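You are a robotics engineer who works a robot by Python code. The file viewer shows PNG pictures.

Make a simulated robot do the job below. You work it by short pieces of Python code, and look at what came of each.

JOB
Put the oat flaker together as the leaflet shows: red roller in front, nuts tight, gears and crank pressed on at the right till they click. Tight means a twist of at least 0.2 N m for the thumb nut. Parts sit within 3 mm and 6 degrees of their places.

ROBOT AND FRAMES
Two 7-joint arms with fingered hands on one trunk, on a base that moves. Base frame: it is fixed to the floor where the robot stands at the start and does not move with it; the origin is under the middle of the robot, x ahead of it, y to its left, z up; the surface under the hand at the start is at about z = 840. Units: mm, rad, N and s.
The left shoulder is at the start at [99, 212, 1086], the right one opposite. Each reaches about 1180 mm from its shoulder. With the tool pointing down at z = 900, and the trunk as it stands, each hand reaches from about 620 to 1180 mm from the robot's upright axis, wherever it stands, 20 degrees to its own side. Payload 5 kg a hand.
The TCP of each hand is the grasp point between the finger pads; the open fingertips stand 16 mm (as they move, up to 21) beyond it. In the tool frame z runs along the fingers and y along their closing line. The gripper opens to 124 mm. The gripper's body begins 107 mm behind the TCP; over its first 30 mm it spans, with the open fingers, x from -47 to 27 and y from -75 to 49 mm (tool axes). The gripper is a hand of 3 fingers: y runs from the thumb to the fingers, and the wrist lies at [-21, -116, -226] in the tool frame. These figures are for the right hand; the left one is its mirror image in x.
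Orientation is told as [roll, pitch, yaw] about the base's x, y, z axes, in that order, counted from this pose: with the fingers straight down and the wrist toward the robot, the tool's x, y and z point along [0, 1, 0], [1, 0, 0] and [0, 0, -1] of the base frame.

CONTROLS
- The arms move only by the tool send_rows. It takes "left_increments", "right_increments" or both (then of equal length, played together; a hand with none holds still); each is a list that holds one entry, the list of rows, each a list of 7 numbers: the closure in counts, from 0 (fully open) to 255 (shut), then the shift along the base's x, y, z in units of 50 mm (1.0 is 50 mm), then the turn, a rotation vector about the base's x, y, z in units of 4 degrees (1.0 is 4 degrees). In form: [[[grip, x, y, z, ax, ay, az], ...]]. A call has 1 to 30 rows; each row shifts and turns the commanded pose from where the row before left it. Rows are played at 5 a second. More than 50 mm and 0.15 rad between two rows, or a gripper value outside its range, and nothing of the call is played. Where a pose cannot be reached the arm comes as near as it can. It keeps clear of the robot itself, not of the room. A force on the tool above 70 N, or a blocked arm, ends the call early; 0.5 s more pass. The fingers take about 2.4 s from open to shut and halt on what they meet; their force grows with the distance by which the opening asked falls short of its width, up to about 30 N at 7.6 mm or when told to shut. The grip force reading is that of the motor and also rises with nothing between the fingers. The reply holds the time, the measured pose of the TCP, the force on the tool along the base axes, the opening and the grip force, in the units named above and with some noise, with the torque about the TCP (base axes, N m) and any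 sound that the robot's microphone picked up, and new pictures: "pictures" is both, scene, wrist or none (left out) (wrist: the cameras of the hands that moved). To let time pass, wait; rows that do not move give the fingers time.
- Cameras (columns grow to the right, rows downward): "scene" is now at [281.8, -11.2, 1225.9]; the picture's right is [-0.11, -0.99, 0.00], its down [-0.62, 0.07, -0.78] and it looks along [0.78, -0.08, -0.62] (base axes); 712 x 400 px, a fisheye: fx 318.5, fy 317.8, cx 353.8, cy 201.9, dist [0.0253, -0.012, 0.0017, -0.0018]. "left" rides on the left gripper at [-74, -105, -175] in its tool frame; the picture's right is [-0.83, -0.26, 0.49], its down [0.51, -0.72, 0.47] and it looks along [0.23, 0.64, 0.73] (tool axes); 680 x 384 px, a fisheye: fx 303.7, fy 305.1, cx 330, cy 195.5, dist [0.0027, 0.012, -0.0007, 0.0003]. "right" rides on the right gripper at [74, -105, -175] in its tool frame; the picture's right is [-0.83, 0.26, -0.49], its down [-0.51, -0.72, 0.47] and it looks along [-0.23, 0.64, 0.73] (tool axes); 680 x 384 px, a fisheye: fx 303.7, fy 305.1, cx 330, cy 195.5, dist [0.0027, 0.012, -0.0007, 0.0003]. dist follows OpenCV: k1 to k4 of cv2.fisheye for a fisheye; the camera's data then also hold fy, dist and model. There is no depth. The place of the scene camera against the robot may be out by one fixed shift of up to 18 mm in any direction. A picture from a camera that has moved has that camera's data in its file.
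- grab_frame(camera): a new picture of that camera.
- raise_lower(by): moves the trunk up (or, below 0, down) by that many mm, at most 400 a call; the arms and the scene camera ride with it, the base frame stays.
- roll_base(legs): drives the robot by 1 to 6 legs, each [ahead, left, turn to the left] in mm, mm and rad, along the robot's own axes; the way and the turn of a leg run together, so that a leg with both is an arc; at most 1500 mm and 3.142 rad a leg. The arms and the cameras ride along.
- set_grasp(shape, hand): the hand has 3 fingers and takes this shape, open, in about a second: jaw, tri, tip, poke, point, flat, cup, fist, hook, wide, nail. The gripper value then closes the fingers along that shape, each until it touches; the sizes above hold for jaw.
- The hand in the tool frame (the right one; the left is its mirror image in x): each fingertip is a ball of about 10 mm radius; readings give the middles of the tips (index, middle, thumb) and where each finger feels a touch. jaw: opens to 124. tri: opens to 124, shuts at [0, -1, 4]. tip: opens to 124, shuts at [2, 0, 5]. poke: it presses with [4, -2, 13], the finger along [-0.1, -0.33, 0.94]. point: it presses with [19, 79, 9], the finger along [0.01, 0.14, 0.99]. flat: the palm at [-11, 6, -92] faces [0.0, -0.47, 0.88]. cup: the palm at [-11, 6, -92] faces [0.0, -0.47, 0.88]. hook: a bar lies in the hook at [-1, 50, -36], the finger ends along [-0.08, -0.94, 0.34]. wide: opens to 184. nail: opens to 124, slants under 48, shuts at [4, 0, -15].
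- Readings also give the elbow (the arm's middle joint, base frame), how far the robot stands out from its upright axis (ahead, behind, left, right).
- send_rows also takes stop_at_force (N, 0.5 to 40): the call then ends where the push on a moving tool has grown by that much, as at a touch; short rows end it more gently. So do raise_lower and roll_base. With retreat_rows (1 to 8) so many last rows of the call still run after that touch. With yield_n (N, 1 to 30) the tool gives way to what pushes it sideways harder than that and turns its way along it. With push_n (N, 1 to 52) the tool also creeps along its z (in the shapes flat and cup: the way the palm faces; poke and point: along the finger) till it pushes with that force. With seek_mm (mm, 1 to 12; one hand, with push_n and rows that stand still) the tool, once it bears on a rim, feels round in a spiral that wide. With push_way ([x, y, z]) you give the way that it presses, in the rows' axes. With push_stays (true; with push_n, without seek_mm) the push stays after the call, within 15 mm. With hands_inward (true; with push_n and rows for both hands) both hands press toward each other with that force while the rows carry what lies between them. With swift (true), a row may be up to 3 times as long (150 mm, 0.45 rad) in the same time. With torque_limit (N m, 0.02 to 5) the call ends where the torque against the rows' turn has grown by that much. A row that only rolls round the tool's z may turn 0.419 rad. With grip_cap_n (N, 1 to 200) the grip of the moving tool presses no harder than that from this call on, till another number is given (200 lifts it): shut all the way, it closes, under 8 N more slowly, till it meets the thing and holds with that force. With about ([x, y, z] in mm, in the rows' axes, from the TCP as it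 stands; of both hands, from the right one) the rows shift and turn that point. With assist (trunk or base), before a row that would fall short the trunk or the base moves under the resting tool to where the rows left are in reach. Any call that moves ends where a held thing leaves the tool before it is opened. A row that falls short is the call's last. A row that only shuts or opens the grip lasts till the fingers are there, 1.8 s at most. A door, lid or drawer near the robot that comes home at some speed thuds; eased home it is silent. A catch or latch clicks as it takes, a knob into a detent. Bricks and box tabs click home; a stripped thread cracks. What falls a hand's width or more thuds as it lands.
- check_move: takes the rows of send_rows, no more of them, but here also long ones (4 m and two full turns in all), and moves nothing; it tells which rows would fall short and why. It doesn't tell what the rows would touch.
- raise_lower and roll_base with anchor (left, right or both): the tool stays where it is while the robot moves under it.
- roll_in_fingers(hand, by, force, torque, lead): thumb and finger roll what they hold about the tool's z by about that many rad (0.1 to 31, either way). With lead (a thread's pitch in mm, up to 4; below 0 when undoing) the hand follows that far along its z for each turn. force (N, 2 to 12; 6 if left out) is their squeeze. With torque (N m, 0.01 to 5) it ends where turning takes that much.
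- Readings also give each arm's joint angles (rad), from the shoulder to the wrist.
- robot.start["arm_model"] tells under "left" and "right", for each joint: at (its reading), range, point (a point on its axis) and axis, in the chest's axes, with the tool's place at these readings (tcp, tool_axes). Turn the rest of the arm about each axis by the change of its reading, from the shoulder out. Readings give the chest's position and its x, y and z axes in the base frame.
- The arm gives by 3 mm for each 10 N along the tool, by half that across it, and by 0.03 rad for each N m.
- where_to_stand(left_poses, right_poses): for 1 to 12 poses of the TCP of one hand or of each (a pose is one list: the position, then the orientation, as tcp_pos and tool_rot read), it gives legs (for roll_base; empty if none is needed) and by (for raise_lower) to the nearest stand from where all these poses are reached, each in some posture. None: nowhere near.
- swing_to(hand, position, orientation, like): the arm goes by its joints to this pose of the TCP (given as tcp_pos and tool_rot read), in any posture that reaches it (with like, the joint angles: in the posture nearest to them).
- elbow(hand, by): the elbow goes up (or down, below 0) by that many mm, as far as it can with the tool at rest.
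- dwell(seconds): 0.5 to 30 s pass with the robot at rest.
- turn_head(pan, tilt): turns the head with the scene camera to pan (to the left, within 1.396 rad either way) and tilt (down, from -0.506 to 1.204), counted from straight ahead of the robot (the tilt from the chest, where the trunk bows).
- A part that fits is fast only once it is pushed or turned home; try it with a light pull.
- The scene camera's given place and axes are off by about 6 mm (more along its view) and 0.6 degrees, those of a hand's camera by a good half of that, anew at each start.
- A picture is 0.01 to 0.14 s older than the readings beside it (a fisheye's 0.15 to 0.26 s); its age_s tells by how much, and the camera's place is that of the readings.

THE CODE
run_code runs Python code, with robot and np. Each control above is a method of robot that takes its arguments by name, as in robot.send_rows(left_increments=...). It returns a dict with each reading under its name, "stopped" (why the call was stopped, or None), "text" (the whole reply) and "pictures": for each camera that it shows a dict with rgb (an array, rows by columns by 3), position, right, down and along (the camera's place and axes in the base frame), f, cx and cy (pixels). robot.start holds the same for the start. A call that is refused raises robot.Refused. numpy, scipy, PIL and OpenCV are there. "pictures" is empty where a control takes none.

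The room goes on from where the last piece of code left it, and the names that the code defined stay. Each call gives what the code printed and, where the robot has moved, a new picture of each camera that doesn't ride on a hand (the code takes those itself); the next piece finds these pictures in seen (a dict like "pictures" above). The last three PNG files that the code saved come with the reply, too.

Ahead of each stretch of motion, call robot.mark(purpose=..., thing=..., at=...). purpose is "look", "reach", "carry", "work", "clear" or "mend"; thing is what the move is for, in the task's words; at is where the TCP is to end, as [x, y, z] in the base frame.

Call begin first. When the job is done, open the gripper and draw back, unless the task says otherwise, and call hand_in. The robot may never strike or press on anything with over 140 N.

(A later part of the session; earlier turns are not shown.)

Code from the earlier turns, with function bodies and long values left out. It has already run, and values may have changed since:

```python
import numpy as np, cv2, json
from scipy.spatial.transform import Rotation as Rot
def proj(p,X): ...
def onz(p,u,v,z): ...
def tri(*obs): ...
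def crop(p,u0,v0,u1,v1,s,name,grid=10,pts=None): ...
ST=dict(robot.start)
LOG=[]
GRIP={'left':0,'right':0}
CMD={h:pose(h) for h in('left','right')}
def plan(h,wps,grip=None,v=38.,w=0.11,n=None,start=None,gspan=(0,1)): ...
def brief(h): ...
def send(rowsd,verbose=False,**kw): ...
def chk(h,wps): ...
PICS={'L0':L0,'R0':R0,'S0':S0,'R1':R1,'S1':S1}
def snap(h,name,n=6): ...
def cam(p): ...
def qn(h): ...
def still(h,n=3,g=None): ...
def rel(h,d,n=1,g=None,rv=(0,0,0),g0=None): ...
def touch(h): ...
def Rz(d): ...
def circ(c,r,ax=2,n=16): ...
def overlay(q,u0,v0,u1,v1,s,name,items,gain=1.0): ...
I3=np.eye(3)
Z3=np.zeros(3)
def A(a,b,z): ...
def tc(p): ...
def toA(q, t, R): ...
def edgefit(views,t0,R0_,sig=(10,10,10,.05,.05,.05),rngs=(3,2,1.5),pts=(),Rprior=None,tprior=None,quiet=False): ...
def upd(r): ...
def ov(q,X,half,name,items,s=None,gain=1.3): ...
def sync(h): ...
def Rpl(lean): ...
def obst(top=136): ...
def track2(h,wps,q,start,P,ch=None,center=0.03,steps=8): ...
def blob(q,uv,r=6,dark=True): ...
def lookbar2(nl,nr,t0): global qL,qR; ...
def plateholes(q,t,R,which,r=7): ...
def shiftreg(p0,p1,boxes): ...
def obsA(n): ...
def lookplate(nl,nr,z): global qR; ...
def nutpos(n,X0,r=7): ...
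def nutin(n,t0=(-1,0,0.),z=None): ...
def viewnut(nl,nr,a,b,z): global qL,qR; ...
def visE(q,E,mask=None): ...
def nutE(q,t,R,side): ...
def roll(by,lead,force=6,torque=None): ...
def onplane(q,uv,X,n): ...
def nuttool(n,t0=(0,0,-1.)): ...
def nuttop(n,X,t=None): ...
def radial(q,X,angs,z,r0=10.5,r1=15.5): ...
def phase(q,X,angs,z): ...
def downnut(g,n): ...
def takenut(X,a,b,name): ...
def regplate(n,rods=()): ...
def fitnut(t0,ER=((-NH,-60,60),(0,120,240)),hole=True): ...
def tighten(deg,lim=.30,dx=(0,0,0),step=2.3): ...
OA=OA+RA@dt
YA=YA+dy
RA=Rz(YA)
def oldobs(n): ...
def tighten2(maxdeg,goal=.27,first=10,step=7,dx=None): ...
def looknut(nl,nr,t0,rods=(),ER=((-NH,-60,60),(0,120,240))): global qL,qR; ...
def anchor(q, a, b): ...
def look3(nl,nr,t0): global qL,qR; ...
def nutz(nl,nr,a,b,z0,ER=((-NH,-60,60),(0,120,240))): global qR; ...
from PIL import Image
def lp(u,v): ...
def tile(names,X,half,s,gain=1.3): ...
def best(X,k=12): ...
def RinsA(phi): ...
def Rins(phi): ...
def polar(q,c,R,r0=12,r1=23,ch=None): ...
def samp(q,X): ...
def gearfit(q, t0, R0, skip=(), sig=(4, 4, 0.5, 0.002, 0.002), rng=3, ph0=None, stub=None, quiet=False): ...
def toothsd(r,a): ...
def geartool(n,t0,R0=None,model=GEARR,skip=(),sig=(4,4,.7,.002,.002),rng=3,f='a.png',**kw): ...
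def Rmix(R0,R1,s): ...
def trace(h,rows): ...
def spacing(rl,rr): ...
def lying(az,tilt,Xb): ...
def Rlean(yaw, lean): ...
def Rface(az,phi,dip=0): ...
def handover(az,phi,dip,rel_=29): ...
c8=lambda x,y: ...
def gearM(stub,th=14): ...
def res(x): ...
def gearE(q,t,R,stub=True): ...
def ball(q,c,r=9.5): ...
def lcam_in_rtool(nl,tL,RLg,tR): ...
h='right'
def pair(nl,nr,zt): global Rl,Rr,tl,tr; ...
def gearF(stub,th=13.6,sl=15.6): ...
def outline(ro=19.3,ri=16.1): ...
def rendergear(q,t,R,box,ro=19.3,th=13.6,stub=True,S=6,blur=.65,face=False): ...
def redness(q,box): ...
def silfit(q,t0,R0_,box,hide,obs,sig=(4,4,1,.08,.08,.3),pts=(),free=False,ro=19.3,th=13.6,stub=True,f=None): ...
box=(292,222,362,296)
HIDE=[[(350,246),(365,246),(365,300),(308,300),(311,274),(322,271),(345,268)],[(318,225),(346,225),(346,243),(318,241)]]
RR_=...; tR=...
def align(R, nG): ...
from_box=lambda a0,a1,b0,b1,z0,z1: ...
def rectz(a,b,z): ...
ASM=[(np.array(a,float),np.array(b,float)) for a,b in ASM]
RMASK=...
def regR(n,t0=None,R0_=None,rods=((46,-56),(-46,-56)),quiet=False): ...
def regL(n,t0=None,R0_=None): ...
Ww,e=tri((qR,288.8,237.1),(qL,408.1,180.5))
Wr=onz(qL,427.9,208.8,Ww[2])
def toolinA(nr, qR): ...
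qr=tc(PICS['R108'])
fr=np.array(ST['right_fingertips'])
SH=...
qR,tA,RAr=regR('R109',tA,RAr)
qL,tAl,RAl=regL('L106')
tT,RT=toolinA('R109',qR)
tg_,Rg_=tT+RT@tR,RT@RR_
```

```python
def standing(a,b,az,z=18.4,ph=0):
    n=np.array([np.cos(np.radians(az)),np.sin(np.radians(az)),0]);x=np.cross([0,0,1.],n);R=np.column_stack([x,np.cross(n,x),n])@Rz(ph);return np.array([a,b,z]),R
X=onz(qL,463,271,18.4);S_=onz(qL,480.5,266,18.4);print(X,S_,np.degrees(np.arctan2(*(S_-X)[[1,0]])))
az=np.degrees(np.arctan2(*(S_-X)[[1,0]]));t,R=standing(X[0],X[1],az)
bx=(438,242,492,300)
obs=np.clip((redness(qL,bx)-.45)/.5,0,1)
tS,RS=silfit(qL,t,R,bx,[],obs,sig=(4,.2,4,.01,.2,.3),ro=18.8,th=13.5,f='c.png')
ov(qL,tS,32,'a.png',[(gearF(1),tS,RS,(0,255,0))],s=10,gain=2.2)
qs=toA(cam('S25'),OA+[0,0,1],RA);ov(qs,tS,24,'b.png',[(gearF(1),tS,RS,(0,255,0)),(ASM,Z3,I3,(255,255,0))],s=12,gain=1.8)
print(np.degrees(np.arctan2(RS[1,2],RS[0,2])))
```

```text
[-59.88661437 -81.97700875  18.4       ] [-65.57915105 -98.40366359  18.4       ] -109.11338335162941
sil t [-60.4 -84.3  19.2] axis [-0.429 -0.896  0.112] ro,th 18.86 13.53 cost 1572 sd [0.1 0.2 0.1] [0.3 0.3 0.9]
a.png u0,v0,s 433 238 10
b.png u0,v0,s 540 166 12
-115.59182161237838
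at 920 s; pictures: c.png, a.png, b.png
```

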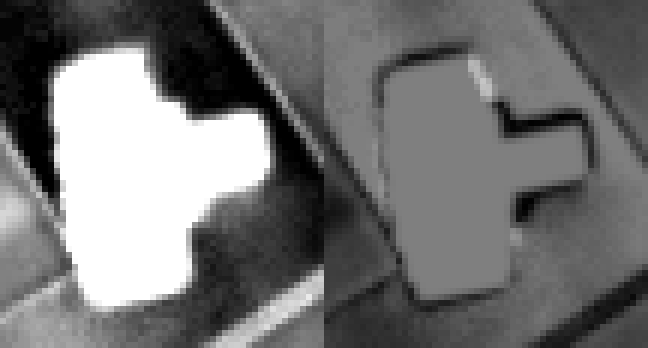

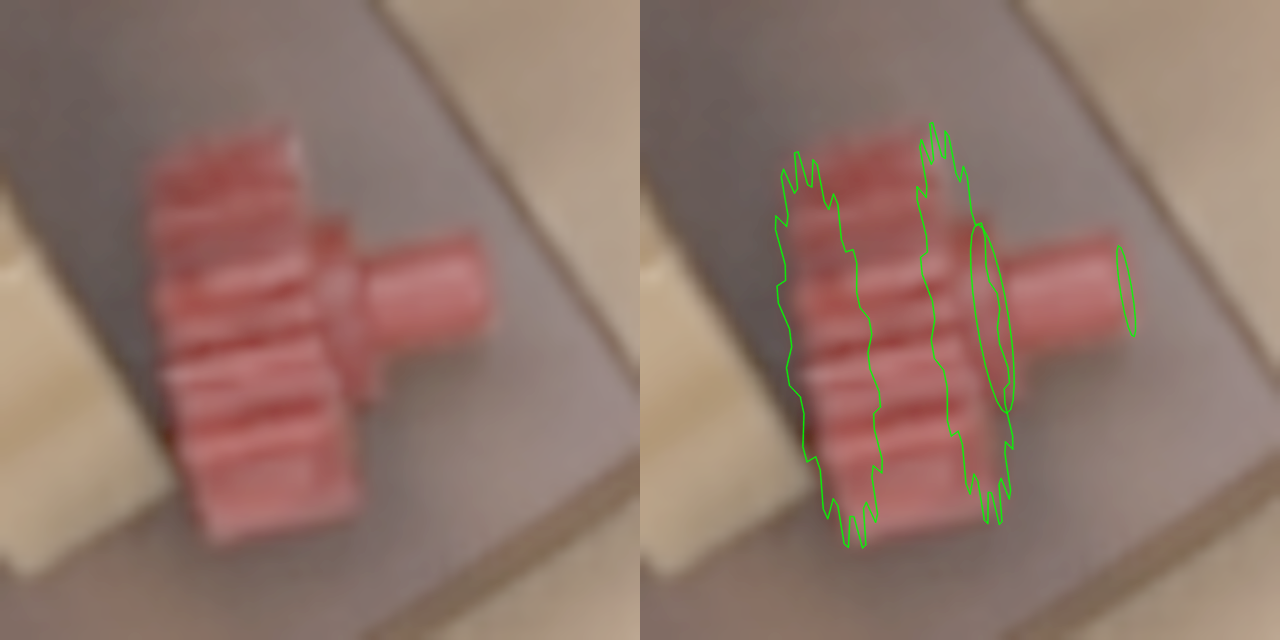

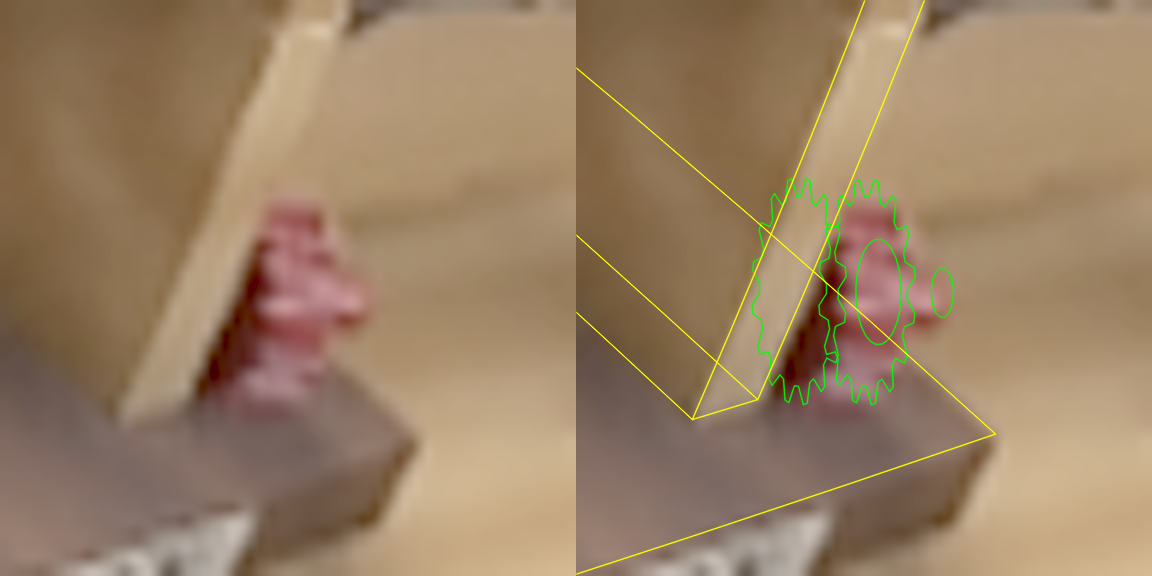

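```python
tS,RS=standing(-60.5,-84,-113,18.)
gm=tS-RS[:,2]*6.0
OAr=np.array([724.4,-389.,866.]);AR=lambda X:OAr+RA@np.array(X,float)   # the flaker as the right hand measures it
RG_=Rface(YA+67,88,20);gp=AR(gm)-RG_@[1.2,-.7,4]
CMD[h]=sync(h);p1=CMD[h][0]+RA@[-5,-38,4]
wpr=[(p1,None),(gp-RG_[:,2]*70+[0,0,12],Rmix(CMD[h][1],RG_,.85)),(gp-RG_[:,2]*42,RG_),(gp,RG_)]
TAB=np.array([[x,y,846.] for x in range(480,900,40) for y in range(-900,-400,40)])
q=track2('right',wpr,qn('right'),CMD['right'],TAB);chk(h,wpr)
print(onz(cam('S25'),655,228,845),onz(cam('S25'),560,275,845))
```

```text
[ 730. -530.  960.] [95. 68. 16.] [ 1.83  1.22 -1.08  1.07  2.41 -1.69  1.11] err 0.0 cam 108 el [ 285. -650. 1031.] clear 78 180
[ 669. -546.  920.] [ 71.  12. -11.] [ 1.63  1.66 -1.23  1.62  2.86 -0.77  0.03] err 0.0 cam 108 el [  99. -691. 1100.] clear 69 192
[ 674. -520.  899.] [ 70.   2. -13.] [ 2.59  1.68 -2.18  1.7   2.86 -0.63 -0.15] err 0.0 cam 108 el [  84. -690. 1058.] clear 47 270
[ 682. -481.  884.] [ 70.   2. -13.] [ 2.75  1.67 -2.37  1.76  2.86 -0.54 -0.16] err 0.0 cam 108 el [  95. -690. 1053.] clear 32 256
every row is in reach
right fingertips at the last pose, as now bent (base frame): [[696.0, -473.0, 896.0], [683.0, -483.0, 871.0], [685.0, -480.0, 886.0]]
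[ 566.3825647  -742.57680346  845.        ] [ 512.92271698 -374.1595884   845.        ]
at 920 s; pictures: scene
```

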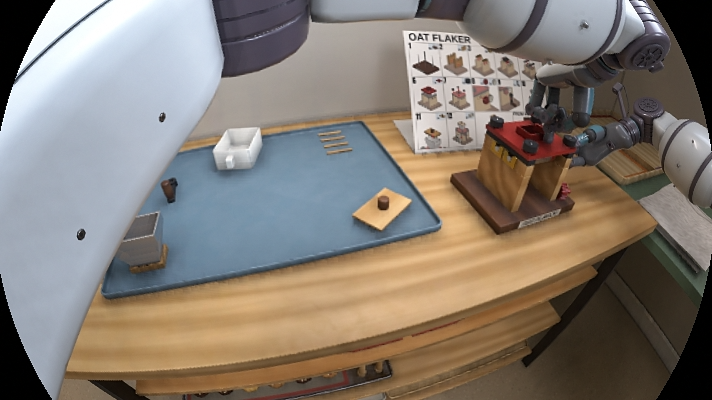

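```python
def Rpick(az,phi,dip):
    # closing line in the gear's plane at phi from upright; the hand swung about that line by dip
    R=Rz(az-90)@RinsA(phi);return Rot.from_rotvec(-np.radians(dip)*R[:,1]).as_matrix()@R
for dip,ph,ph2 in((25,82,55),(35,82,55),(35,82,65)):
    print('---',dip,ph,ph2)
    RG_=Rpick(YA+67,ph,dip);gp=AR(gm)-RG_@[1.2,-.7,4];RI2=Rpick(YA+90,ph2,dip)
    w=[(p1,None),(gp-RG_[:,2]*70+[0,0,12],Rmix(CMD[h][1],RG_,.85)),(gp-RG_[:,2]*42,RG_),(gp,RG_),(gp+[0,-12,35],RG_),(AR([-18,-105,91]),RI2),(AR([-18,-80,91]),RI2)]
    q=track2('right',w,qn('right'),CMD['right'],np.vstack([TAB,obst()]))
```

```text
--- 25 82 55
[ 730. -530.  960.] [95. 68. 16.] [ 1.83  1.22 -1.08  1.07  2.41 -1.69  1.11] err 0.0 cam 108 el [ 285. -650. 1031.] clear 78 180
[ 673. -544.  926.] [ 67.  17. -11.] [ 1.52  1.63 -1.06  1.6   2.65 -0.85  0.25] err 0.0 cam 108 el [ 111. -691. 1099.] clear 84 192
[ 677. -519.  902.] [ 65.   8. -12.] [ 1.62  1.65 -1.23  1.69  2.76 -0.66  0.01] err 0.0 cam 108 el [ 101. -691. 1098.] clear 61 264
[ 682. -481.  884.] [ 65.   8. -12.] [ 1.72  1.63 -1.34  1.76  2.72 -0.57  0.04] err 0.0 cam 108 el [ 109. -691. 1089.] clear 44 251
[ 682. -493.  919.] [ 65.   8. -12.] [ 1.82  1.64 -1.38  1.75  2.65 -0.63  0.14] err 0.0 cam 108 el [ 101. -691. 1092.] clear 48 253
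[ 727. -495.  957.] [65. 35. 11.] [ 1.96  1.25 -1.22  1.21  2.35 -1.51  0.48] err 0.0 cam 108 el [ 280. -654. 1053.] clear 88 184
[ 722. -471.  957.] [65. 35. 11.] [ 1.89  1.26 -1.15  1.29  2.32 -1.48  0.53] err 0.0 cam 108 el [ 273. -657. 1046.] clear 92 184
--- 35 82 55
[ 730. -530.  960.] [95. 68. 16.] [ 1.83  1.22 -1.08  1.07  2.41 -1.69  1.11] err 0.0 cam 108 el [ 285. -650. 1031.] clear 78 180
[ 676. -539.  937.] [ 58.  17. -11.] [ 1.6   1.62 -1.03  1.62  2.39 -0.91  0.4 ] err 0.0 cam 108 el [ 117. -691. 1096.] clear 87 192
[ 679. -516.  909.] [ 55.   8. -12.] [ 1.61  1.65 -1.13  1.73  2.43 -0.69  0.24] err 0.0 cam 108 el [ 103. -691. 1101.] clear 87 267
[ 683. -481.  885.] [ 55.   8. -12.] [ 1.62  1.63 -1.18  1.79  2.37 -0.61  0.29] err 0.0 cam 108 el [ 111. -691. 1094.] clear 63 253
[ 683. -493.  920.] [ 55.   8. -12.] [ 1.68  1.64 -1.16  1.77  2.35 -0.68  0.33] err 0.0 cam 108 el [ 106. -691. 1098.] clear 67 255
[ 727. -495.  957.] [55. 35. 11.] [ 1.91  1.19 -1.06  1.2   2.14 -1.63  0.46] err 0.0 cam 108 el [ 301. -644. 1042.] clear 83 185
[ 722. -471.  957.] [55. 35. 11.] [ 1.89  1.21 -1.05  1.28  2.15 -1.58  0.51] err 0.0 cam 108 el [ 294. -647. 1041.] clear 85 185
--- 35 82 65
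[ 730. -530.  960.] [95. 68. 16.] [ 1.83  1.22 -1.08  1.07  2.41 -1.69  1.11] err 0.0 cam 108 el [ 285. -650. 1031.] clear 78 180
[ 676. -539.  937.] [ 58.  17. -11.] [ 1.6   1.62 -1.03  1.62  2.39 -0.91  0.4 ] err 0.0 cam 108 el [ 117. -691. 1096.] clear 87 192
[ 679. -516.  909.] [ 55.   8. -12.] [ 1.61  1.65 -1.13  1.73  2.43 -0.69  0.24] err 0.0 cam 108 el [ 103. -691. 1101.] clear 87 267
[ 683. -481.  885.] [ 55.   8. -12.] [ 1.62  1.63 -1.18  1.79  2.37 -0.61  0.29] err 0.0 cam 108 el [ 111. -691. 1094.] clear 63 253
[ 683. -493.  920.] [ 55.   8. -12.] [ 1.68  1.64 -1.16  1.77  2.35 -0.68  0.33] err 0.0 cam 108 el [ 106. -691. 1098.] clear 67 255
[ 727. -495.  957.] [55. 25. 11.] [ 1.86  1.25 -1.04  1.28  2.21 -1.47  0.34] err 0.0 cam 108 el [ 273. -657. 1042.] clear 83 196
[ 722. -471.  957.] [55. 25. 11.] [ 1.81  1.26 -1.    1.35  2.2  -1.44  0.39] err 0.0 cam 108 el [ 267. -659. 1038.] clear 84 197
at 920 s; pictures: none, as the robot has not moved
```

```python
RG_=Rpick(YA+67,82,30);gp=AR(gm)-RG_@[1.2,-.7,4]
robot.mark(purpose='mend',thing='fallen red gear',at=gp.round().tolist())
r=send({h:plan(h,[(p1,None)],v=14,grip=150)})
r=upd(robot.set_grasp(shape='tip',hand=h));GRIP[h]=0;CMD[h]=sync(h)
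w=[(gp-RG_[:,2]*72+[0,0,14],Rmix(CMD[h][1],RG_,.8)),(gp-RG_[:,2]*40,RG_)]
r=send({h:plan(h,w,v=14,w=.1,grip=148,gspan=(0,.6))+still(h,4,148)});touch(h);print(ST['right_joint angles'],ST['right_elbow'])
snap('left','L107');snap('right','R110')
Image.fromarray(np.vstack([PICS['L107']['rgb'],PICS['R110']['rgb']])).resize((1360,1536),Image.LANCZOS).save('a.png')
```

```text
>> ["right joints allow a turn about the tool's z of: [0.524, -2.443]"]
right: t=921.5 pos=[731.6, -530.9, 959.9] rpy=[95.3, 68.2, 15.7] F=[-0.8, 0.1, 0.6] T=[0.01, 0.02, 0.02] open=28.5 gf=0.1
DEV right [ 0.2  0.2 -3.5] 0.008
  >> ["right joints allow a turn about the tool's z of: [2.793, -0.175]"]
right: t=927.1 pos=[678.4, -515.7, 901.2] rpy=[59.8, 8.1, -11.5] F=[-0.3, 0.8, -0.3] T=[0.01, 0.0, 0.02] open=52.5 gf=0.1
right {'right_fingertips': [[-0.9, 35.0, 4.8], [-13.5, -3.8, -56.9], [0.6, -37.2, 2.8]]}
[1.63, 1.649, -1.196, 1.709, 2.592, -0.667, 0.122] [101.9, -690.5, 1098.5]
at 927 s; pictures: scene, a.png
```

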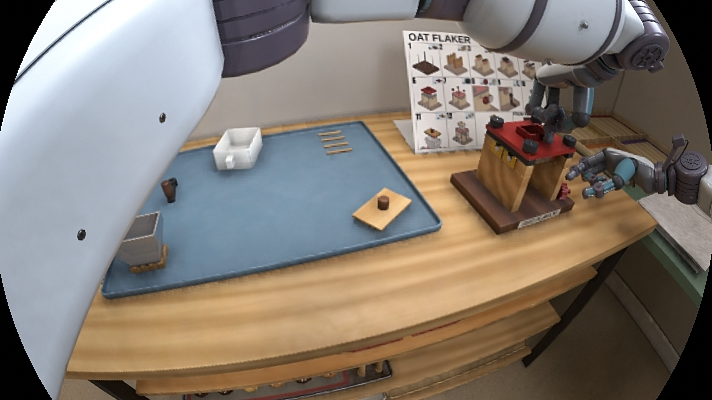

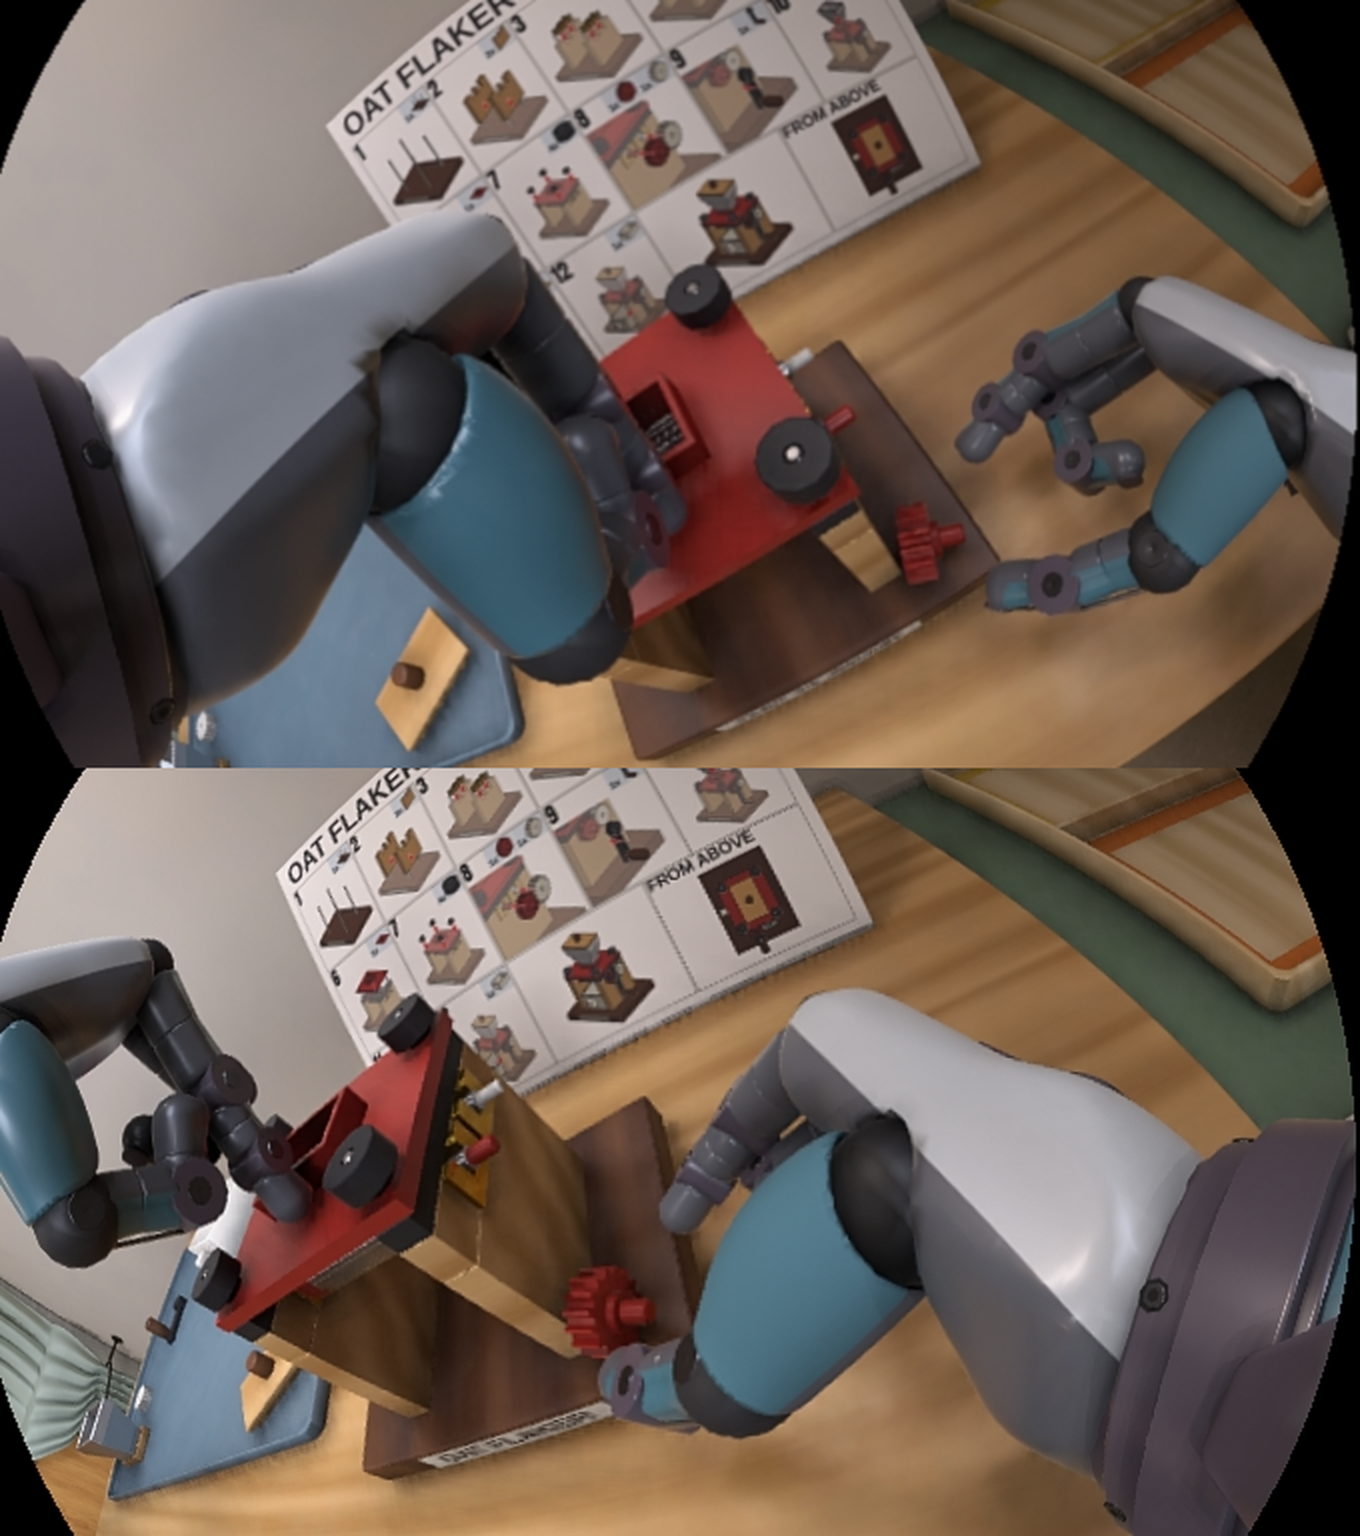

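```python
ER2=[((-55,-68.3,111.7),(55,-68.3,111.7)),((-30,-68.3,119.7),(30,-68.3,119.7)),((-59.8,-64,111.7),(-59.8,-45,111.7)),((-59.8,-35,119.7),(-59.8,35,119.7)),((-60,-65,45),(-60,-65,96)),((-60,-47,3),(-60,-47,90)),((-60,47,3),(-60,47,70)),((-60,65,3),(-60,65,70)),((83.7,-105,0),(83.7,-72,0)),((10,-108.7,0),(80,-108.7,0)),((-80,108.7,0),(-45,108.7,0)),((-83.7,55,0),(-83.7,105,0)),((60,-65,5),(60,-65,80))]
def regR2(n,t0,R0_,rods=((46,-56),(-46,-56)),E=ER2,mask=RMASK):
    qq=cam(n);q=toA(qq,t0,R0_);pts=[]
    for a,b in rods:
        uv=blob(q,blob(q,proj(q,[a,b,136.3]),5,False),3,False);pts.append((qq,(a,b,136.3),uv))
    t,R=edgefit([(qq,visE(q,E,mask))],t0,R0_,sig=(4,4,4,.008,.008,.008),rngs=(4,2.5,1.5),pts=pts*2);return toA(qq,t,R),t,R
qR,tA,RAr=regR2('R110',np.array([724.4,-388.5,866.5]),RA,rods=((-46,-56),));qL,tAl,RAl=regL('L107',tAl,RAl)
tT,RT=toolinA('R110',qR);fr=np.array(ST['right_fingertips']);BB=[tT+RT@f for f in fr]
it=lambda q:[(gearF(1),tS,RS,(0,255,0)),(SH+sum([ball(q,b,9.3) for b in(BB[0],BB[2])],[]),Z3,I3,(255,255,0))]
overlay(qR,150,110,370,330,6,'a.png',[(ASM,Z3,I3,(0,255,255))]+it(qR),1.7)
overlay(qL,390,165,560,320,7,'b.png',it(qL),1.7)
```

```text
efit t [ 725.3 -388.6  865. ] eul [-0.27 -0.09 11.19] sd [0.19 0.34 0.26] [0.09 0.09 0.07] n 390 med 0.1
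efit t [ 724.3 -388.1  868.7] eul [-0.56  0.15 11.08] sd [0.45 0.27 0.51] [0.15 0.14 0.22] n 209 med 0.23
at 927 s; pictures: a.png, b.png
```

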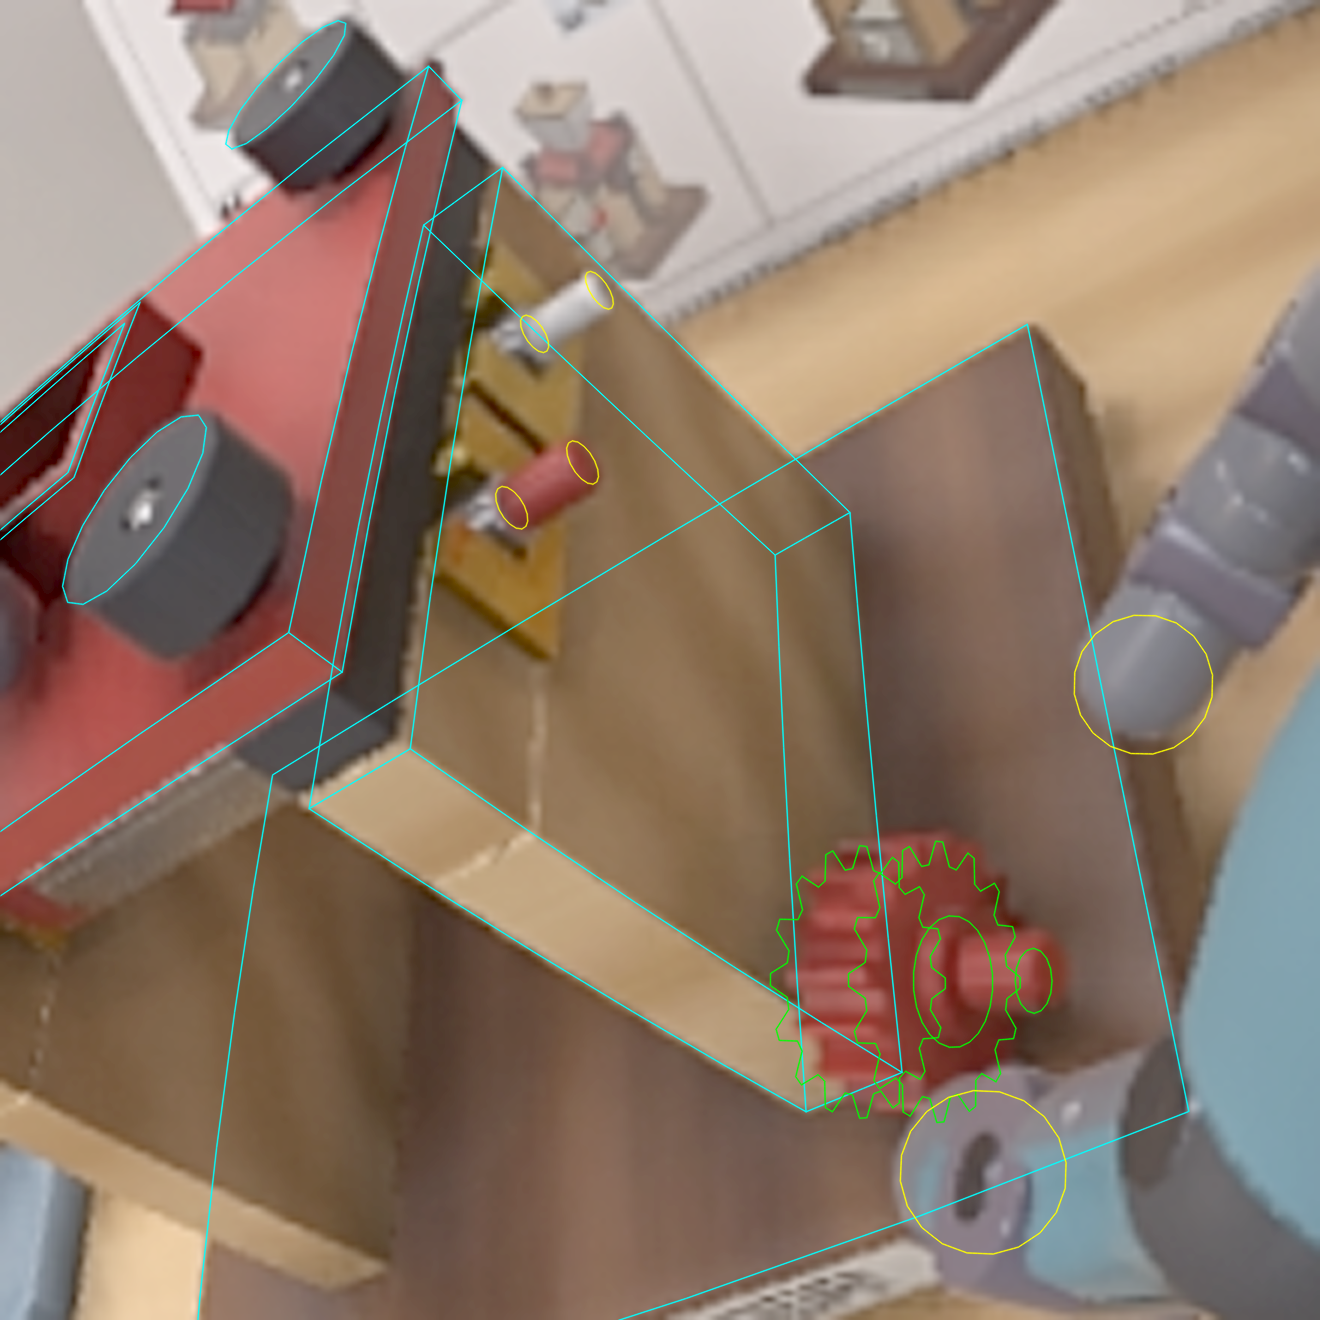

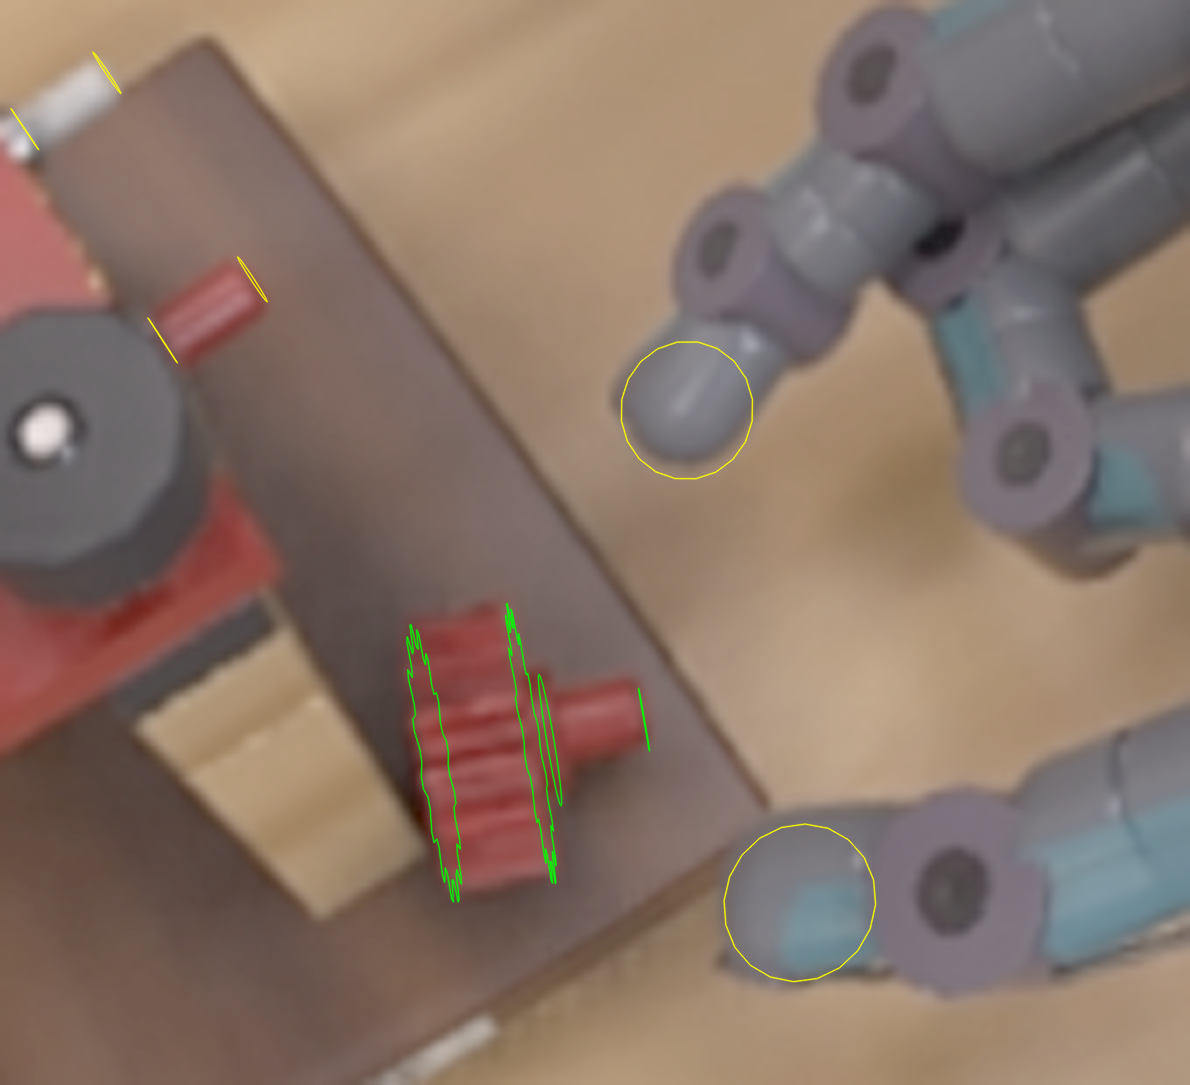

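```python
Se,e=tri((qR,323.3,270.8),(qL,481.6,266.9));print(Se,e)
def gearF(stub,th=13.6,sl=15.6):
    O=outline(18.9);O=list(zip(O,np.roll(O,-1,0)));E=O+[(a-[0,0,th],b-[0,0,th]) for a,b in O]
    return E+(circ((0,0,3.3),9,n=24)+circ((0,0,sl),4.8) if stub else circ((0,0,0),3))
for az in(-113,):
    n=np.array([np.cos(np.radians(az)),np.sin(np.radians(az)),0]);X=Se-n*15.6
    tS,RS=standing(X[0],X[1],az,X[2],ph=8)
ov(qR,tS,32,'a.png',[(gearF(1),tS,RS,(0,255,0))],s=10,gain=2.0);ov(qL,tS,32,'b.png',[(gearF(1),tS,RS,(0,255,0))],s=10,gain=2.0)
gm=tS-RS[:,2]*6.3;print(tS,gm,'in tool',RT.T@(gm-tT),RT.T@RS[:,2])
```

```text
[-65.37587602 -99.1794497   17.06734333] [0.8, 0.8]
a.png u0,v0,s 275 240 10
b.png u0,v0,s 434 238 10
[-59.28047042 -84.81957399  17.06734333] [-56.81886431 -79.02039341  17.06734333] in tool [ 3.49248452  0.28930597 43.70644125] [-0.49915037 -0.00522043 -0.86649966]
at 927 s; pictures: a.png, b.png
```

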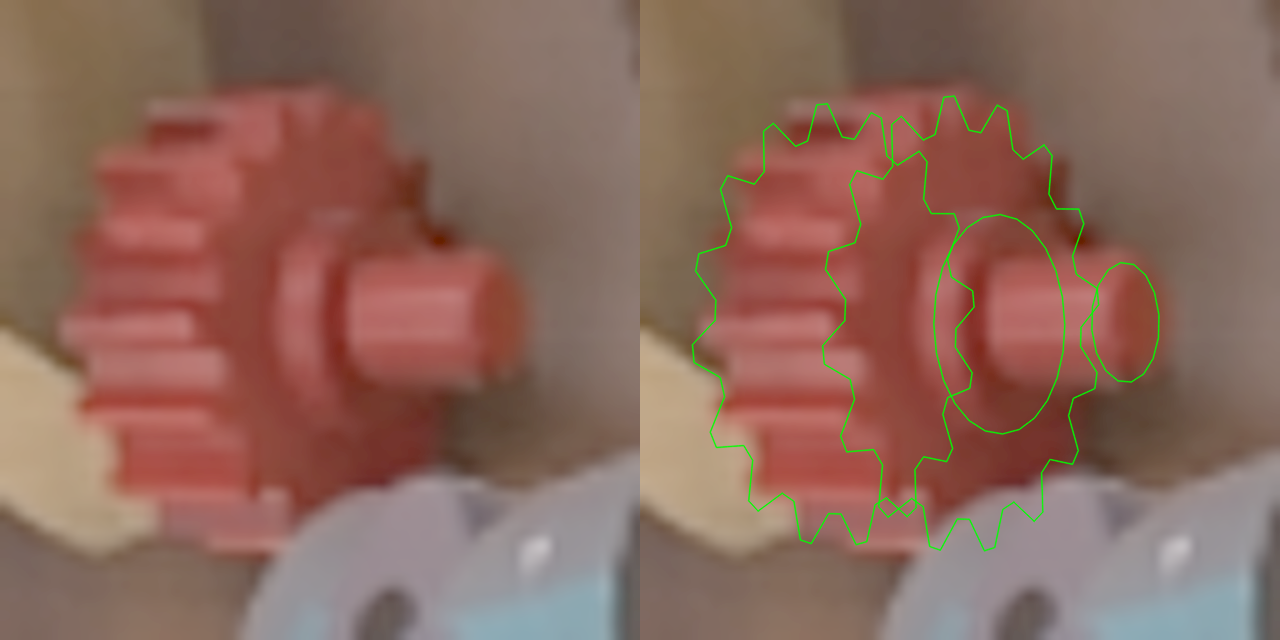

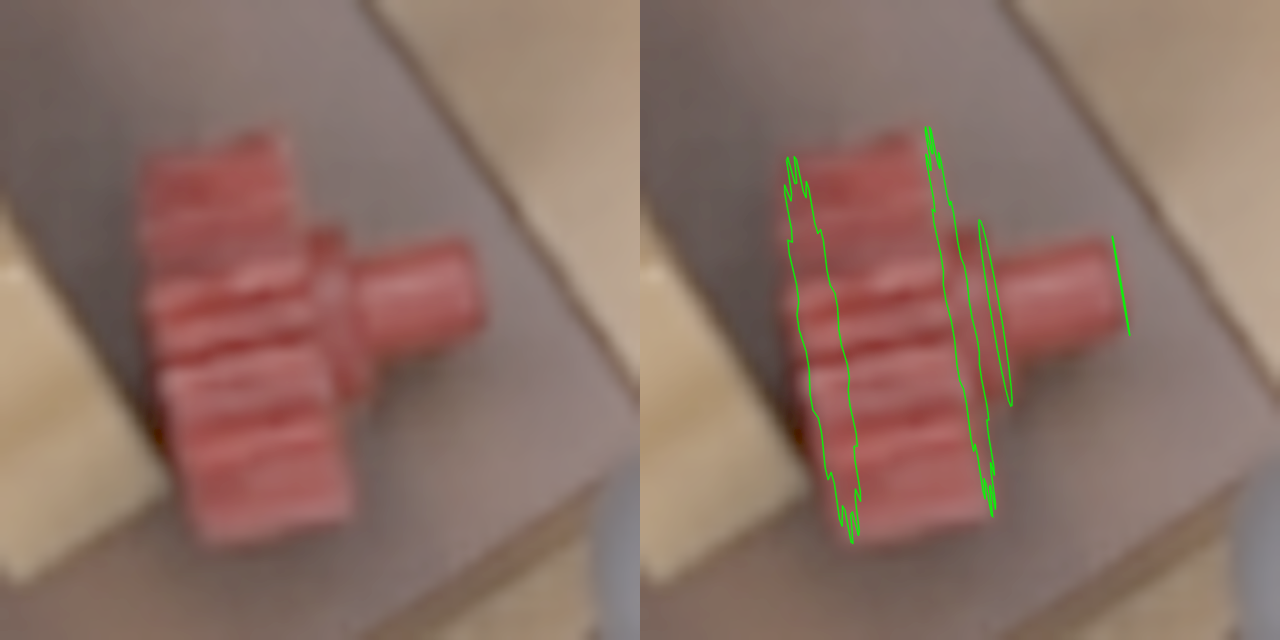

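```python
CMD[h]=sync(h);Rg=CMD[h][1];p0=CMD[h][0]
r=send({h:plan(h,[(p0+Rg@[4,0,18],Rg),(p0+Rg@[3.2,0,38.5],Rg)],v=6,grip=156,gspan=(0,.4))+still(h,3,156)},stop_at_force=2.5);touch(h)
def both(nl,nr,rods=((-46,-56),),E=ER2):
    global qR,qL,tA,RAr,tAl,RAl,tT,RT,BB
    snap('left',nl);snap('right',nr)
    qR,tA,RAr=regR2(nr,tA,RAr,rods=rods,E=E);qL,tAl,RAl=regL(nl,tAl,RAl)
    tT,RT=toolinA(nr,qR);BB=[tT+RT@(np.array(f)+[0,1.2,0]) for f in ST['right_fingertips']]
def show(t,R,X=None,stub=1,half=40,gain=2.0,model=None):
    it=lambda q:[(model or gearF(stub),t,R,(0,255,0)),(SH+sum([ball(q,b,9.) for b in(BB[0],BB[2])],[]),Z3,I3,(255,255,0))]
    X=t if X is None else X
    ov(qR,X,half,'a.png',it(qR),s=320//half,gain=gain);ov(qL,X,half,'b.png',it(qL),s=320//half,gain=gain)
both('L108','R111');show(tS,RS);print('gear mid in tool',RT.T@(gm-tT),[b.round(1) for b in BB])
```

```text
DEV right [-0.1 -0.5  3.2] 0.001
  >> ["right joints allow a turn about the tool's z of: [2.967, -0.175]"]
right: t=929.8 pos=[683.4, -481.8, 887.9] rpy=[59.8, 8.1, -11.5] F=[-0.2, -0.4, 0.7] T=[0.01, 0.01, 0.02] open=49.3 gf=0.1
right {'right_fingertips': [[0.4, 33.9, 4.9], [-13.5, -3.8, -56.9], [-0.1, -35.6, 3.2]]}
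efit t [ 723.2 -388.3  866.1] eul [-0.25 -0.14 11.33] sd [0.16 0.28 0.22] [0.08 0.08 0.07] n 408 med 0.1
efit t [ 724.5 -387.8  867.8] eul [-0.52  0.14 11.14] sd [0.49 0.32 0.52] [0.17 0.14 0.22] n 198 med 0.3
a.png u0,v0,s 297 221 8
b.png u0,v0,s 425 230 8
gear mid in tool [-2.33984024  0.49471115  5.89325168] [array([-24.7, -92. ,  15. ]), array([ -80. , -134.3,   39. ]), array([-88.7, -67. ,  25.3])]
at 930 s; pictures: scene, a.png, b.png
```

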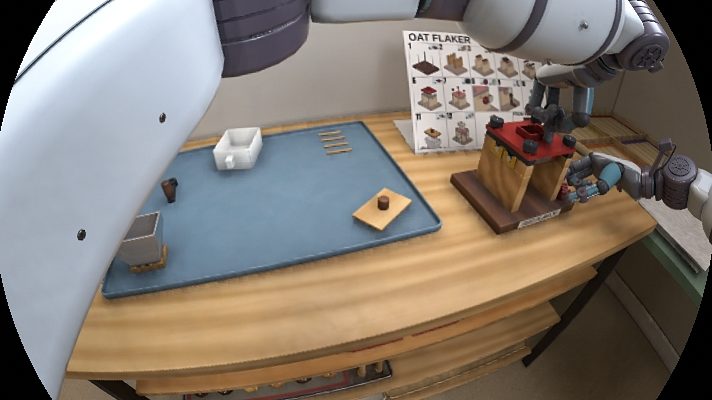

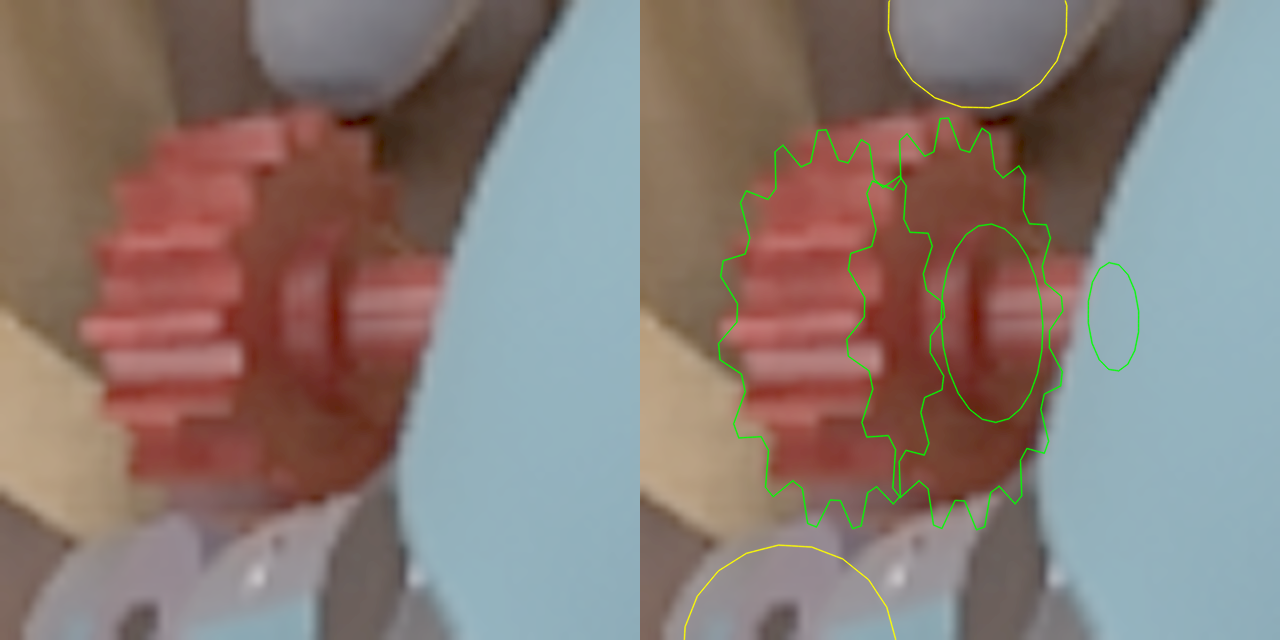

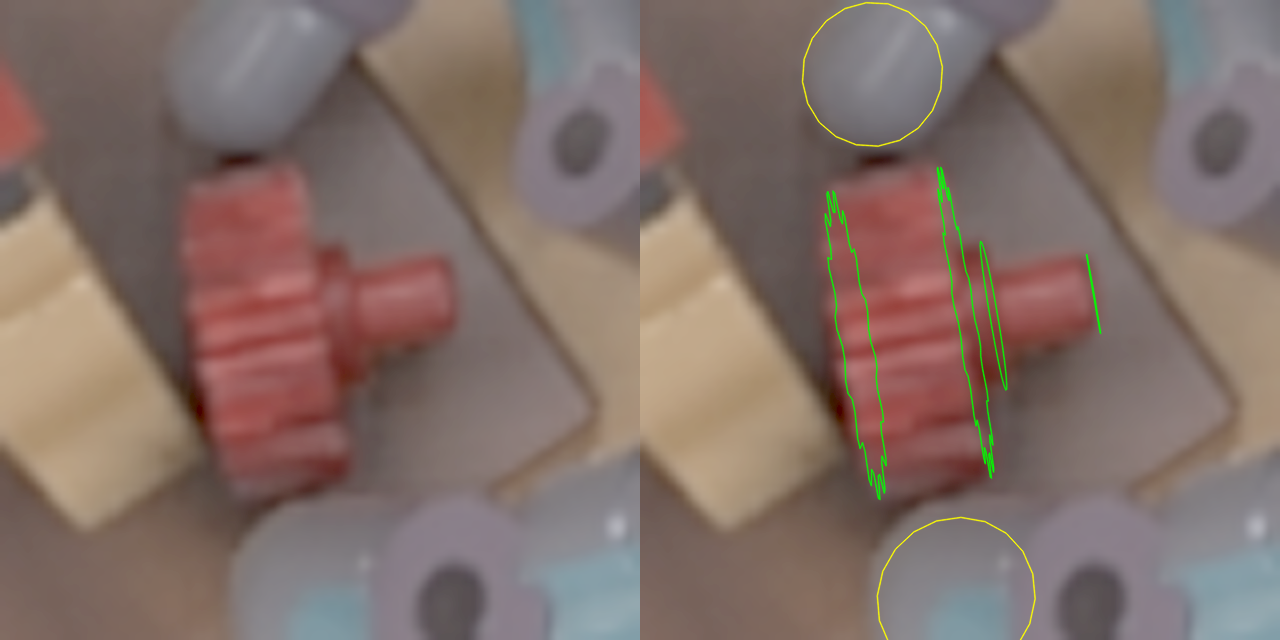

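```python
r=send({h:rel(h,[0,0,-2.5],2,g=166)+still(h,2,166)},stop_at_force=2.5);touch(h)
both('L109','R112');mid=(BB[0]+BB[2])/2;print('tips mid - gear mid',(mid-gm).round(1),'along axis',round((mid-gm)@RS[:,2],1));show(tS,RS)
if abs(mid[2]-17.4)<1.6 and abs((mid-gm)@RS[:,2])<2.2:
    r=send({h:still(h,1,255)+still(h,1,255)},grip_cap_n=6);touch(h)
    robot.mark(purpose='carry',thing='red gear',at=AR([-18,-85,91]).round().tolist())
    r=send({h:plan(h,[(CMD[h][0]+RA@[-1,-8,14],None)],v=7)+still(h,2)});touch(h)
    tT0,RT0=tT,RT;TG,RGt=RT.T@(tS-tT),RT.T@RS
    both('L110','R113');show(tT+RT@TG,RT@RGt)
```

```text
DEV right [-1.8 -2.2  3.2] 0.001
  >> ["right joints allow a turn about the tool's z of: [2.967, -0.175]"]
right: t=931.4 pos=[681.7, -483.5, 885.4] rpy=[59.8, 8.1, -11.5] F=[-0.4, -0.2, -0.3] T=[0.01, -0.01, 0.0] open=43.9 gf=0.0
right {'right_fingertips': [[0.9, 32.5, 5.2], [-12.6, -4.6, -57.2], [0.1, -32.1, 2.5]]}
efit t [ 724.8 -387.2  865. ] eul [-0.22 -0.08 11.29] sd [0.16 0.27 0.22] [0.08 0.08 0.06] n 420 med 0.09
efit t [ 724.3 -387.8  867.9] eul [-0.46  0.2  11.1 ] sd [0.49 0.34 0.5 ] [0.18 0.15 0.22] n 176 med 0.3
tips mid - gear mid [ 0.9 -1.8  0.4] along axis 1.3
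a.png u0,v0,s 294 220 8
b.png u0,v0,s 425 230 8
DEV right [-1.3 -2.   3.6] 0.001
  >> ["right joints allow a turn about the tool's z of: [2.967, -0.175]"]
right: t=933.4 pos=[682.2, -483.3, 885.8] rpy=[59.8, 8.0, -11.5] F=[0.3, -1.7, 0.6] T=[-0.05, 0.01, -0.03] open=20.6 gf=6.6
right {'right_fingertips': [[3.3, 16.5, 5.1], [-11.9, -4.5, -61.1], [0.3, -19.8, 2.1]], 'right_touch': [[3.2, 11.8, 8.4], None, [0.8, -14.0, 5.1]]}
  >> ["right joints allow a turn about the tool's z of: [2.967, -0.175]", 'stopped in row 6 (right hand): the held thing left the tool; the commanded pose is now the measured one']
STOPPED stopped in row 6 (right hand): the held thing left the tool; the commanded pose is now the measured one
right: t=935.1 pos=[683.1, -489.2, 898.9] rpy=[59.8, 8.1, -11.5] F=[0.4, 0.4, -0.7] T=[0.01, 0.01, 0.01] open=0.0 gf=0.9
right {'right_fingertips': [[2.8, 9.2, 5.4], [-12.4, -4.5, -56.0], [-0.7, -10.8, 3.6]]}
efit t [ 725.1 -387.2  865.8] eul [-0.18 -0.21 11.15] sd [0.18 0.3  0.25] [0.08 0.08 0.07] n 398 med 0.11
efit t [ 724.4 -387.2  867.9] eul [-0.23  0.16 11.05] sd [0.48 0.36 0.47] [0.19 0.14 0.22] n 193 med 0.2
a.png u0,v0,s 294 220 8
b.png u0,v0,s 430 222 8
at 935 s; pictures: scene, a.png, b.png
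```

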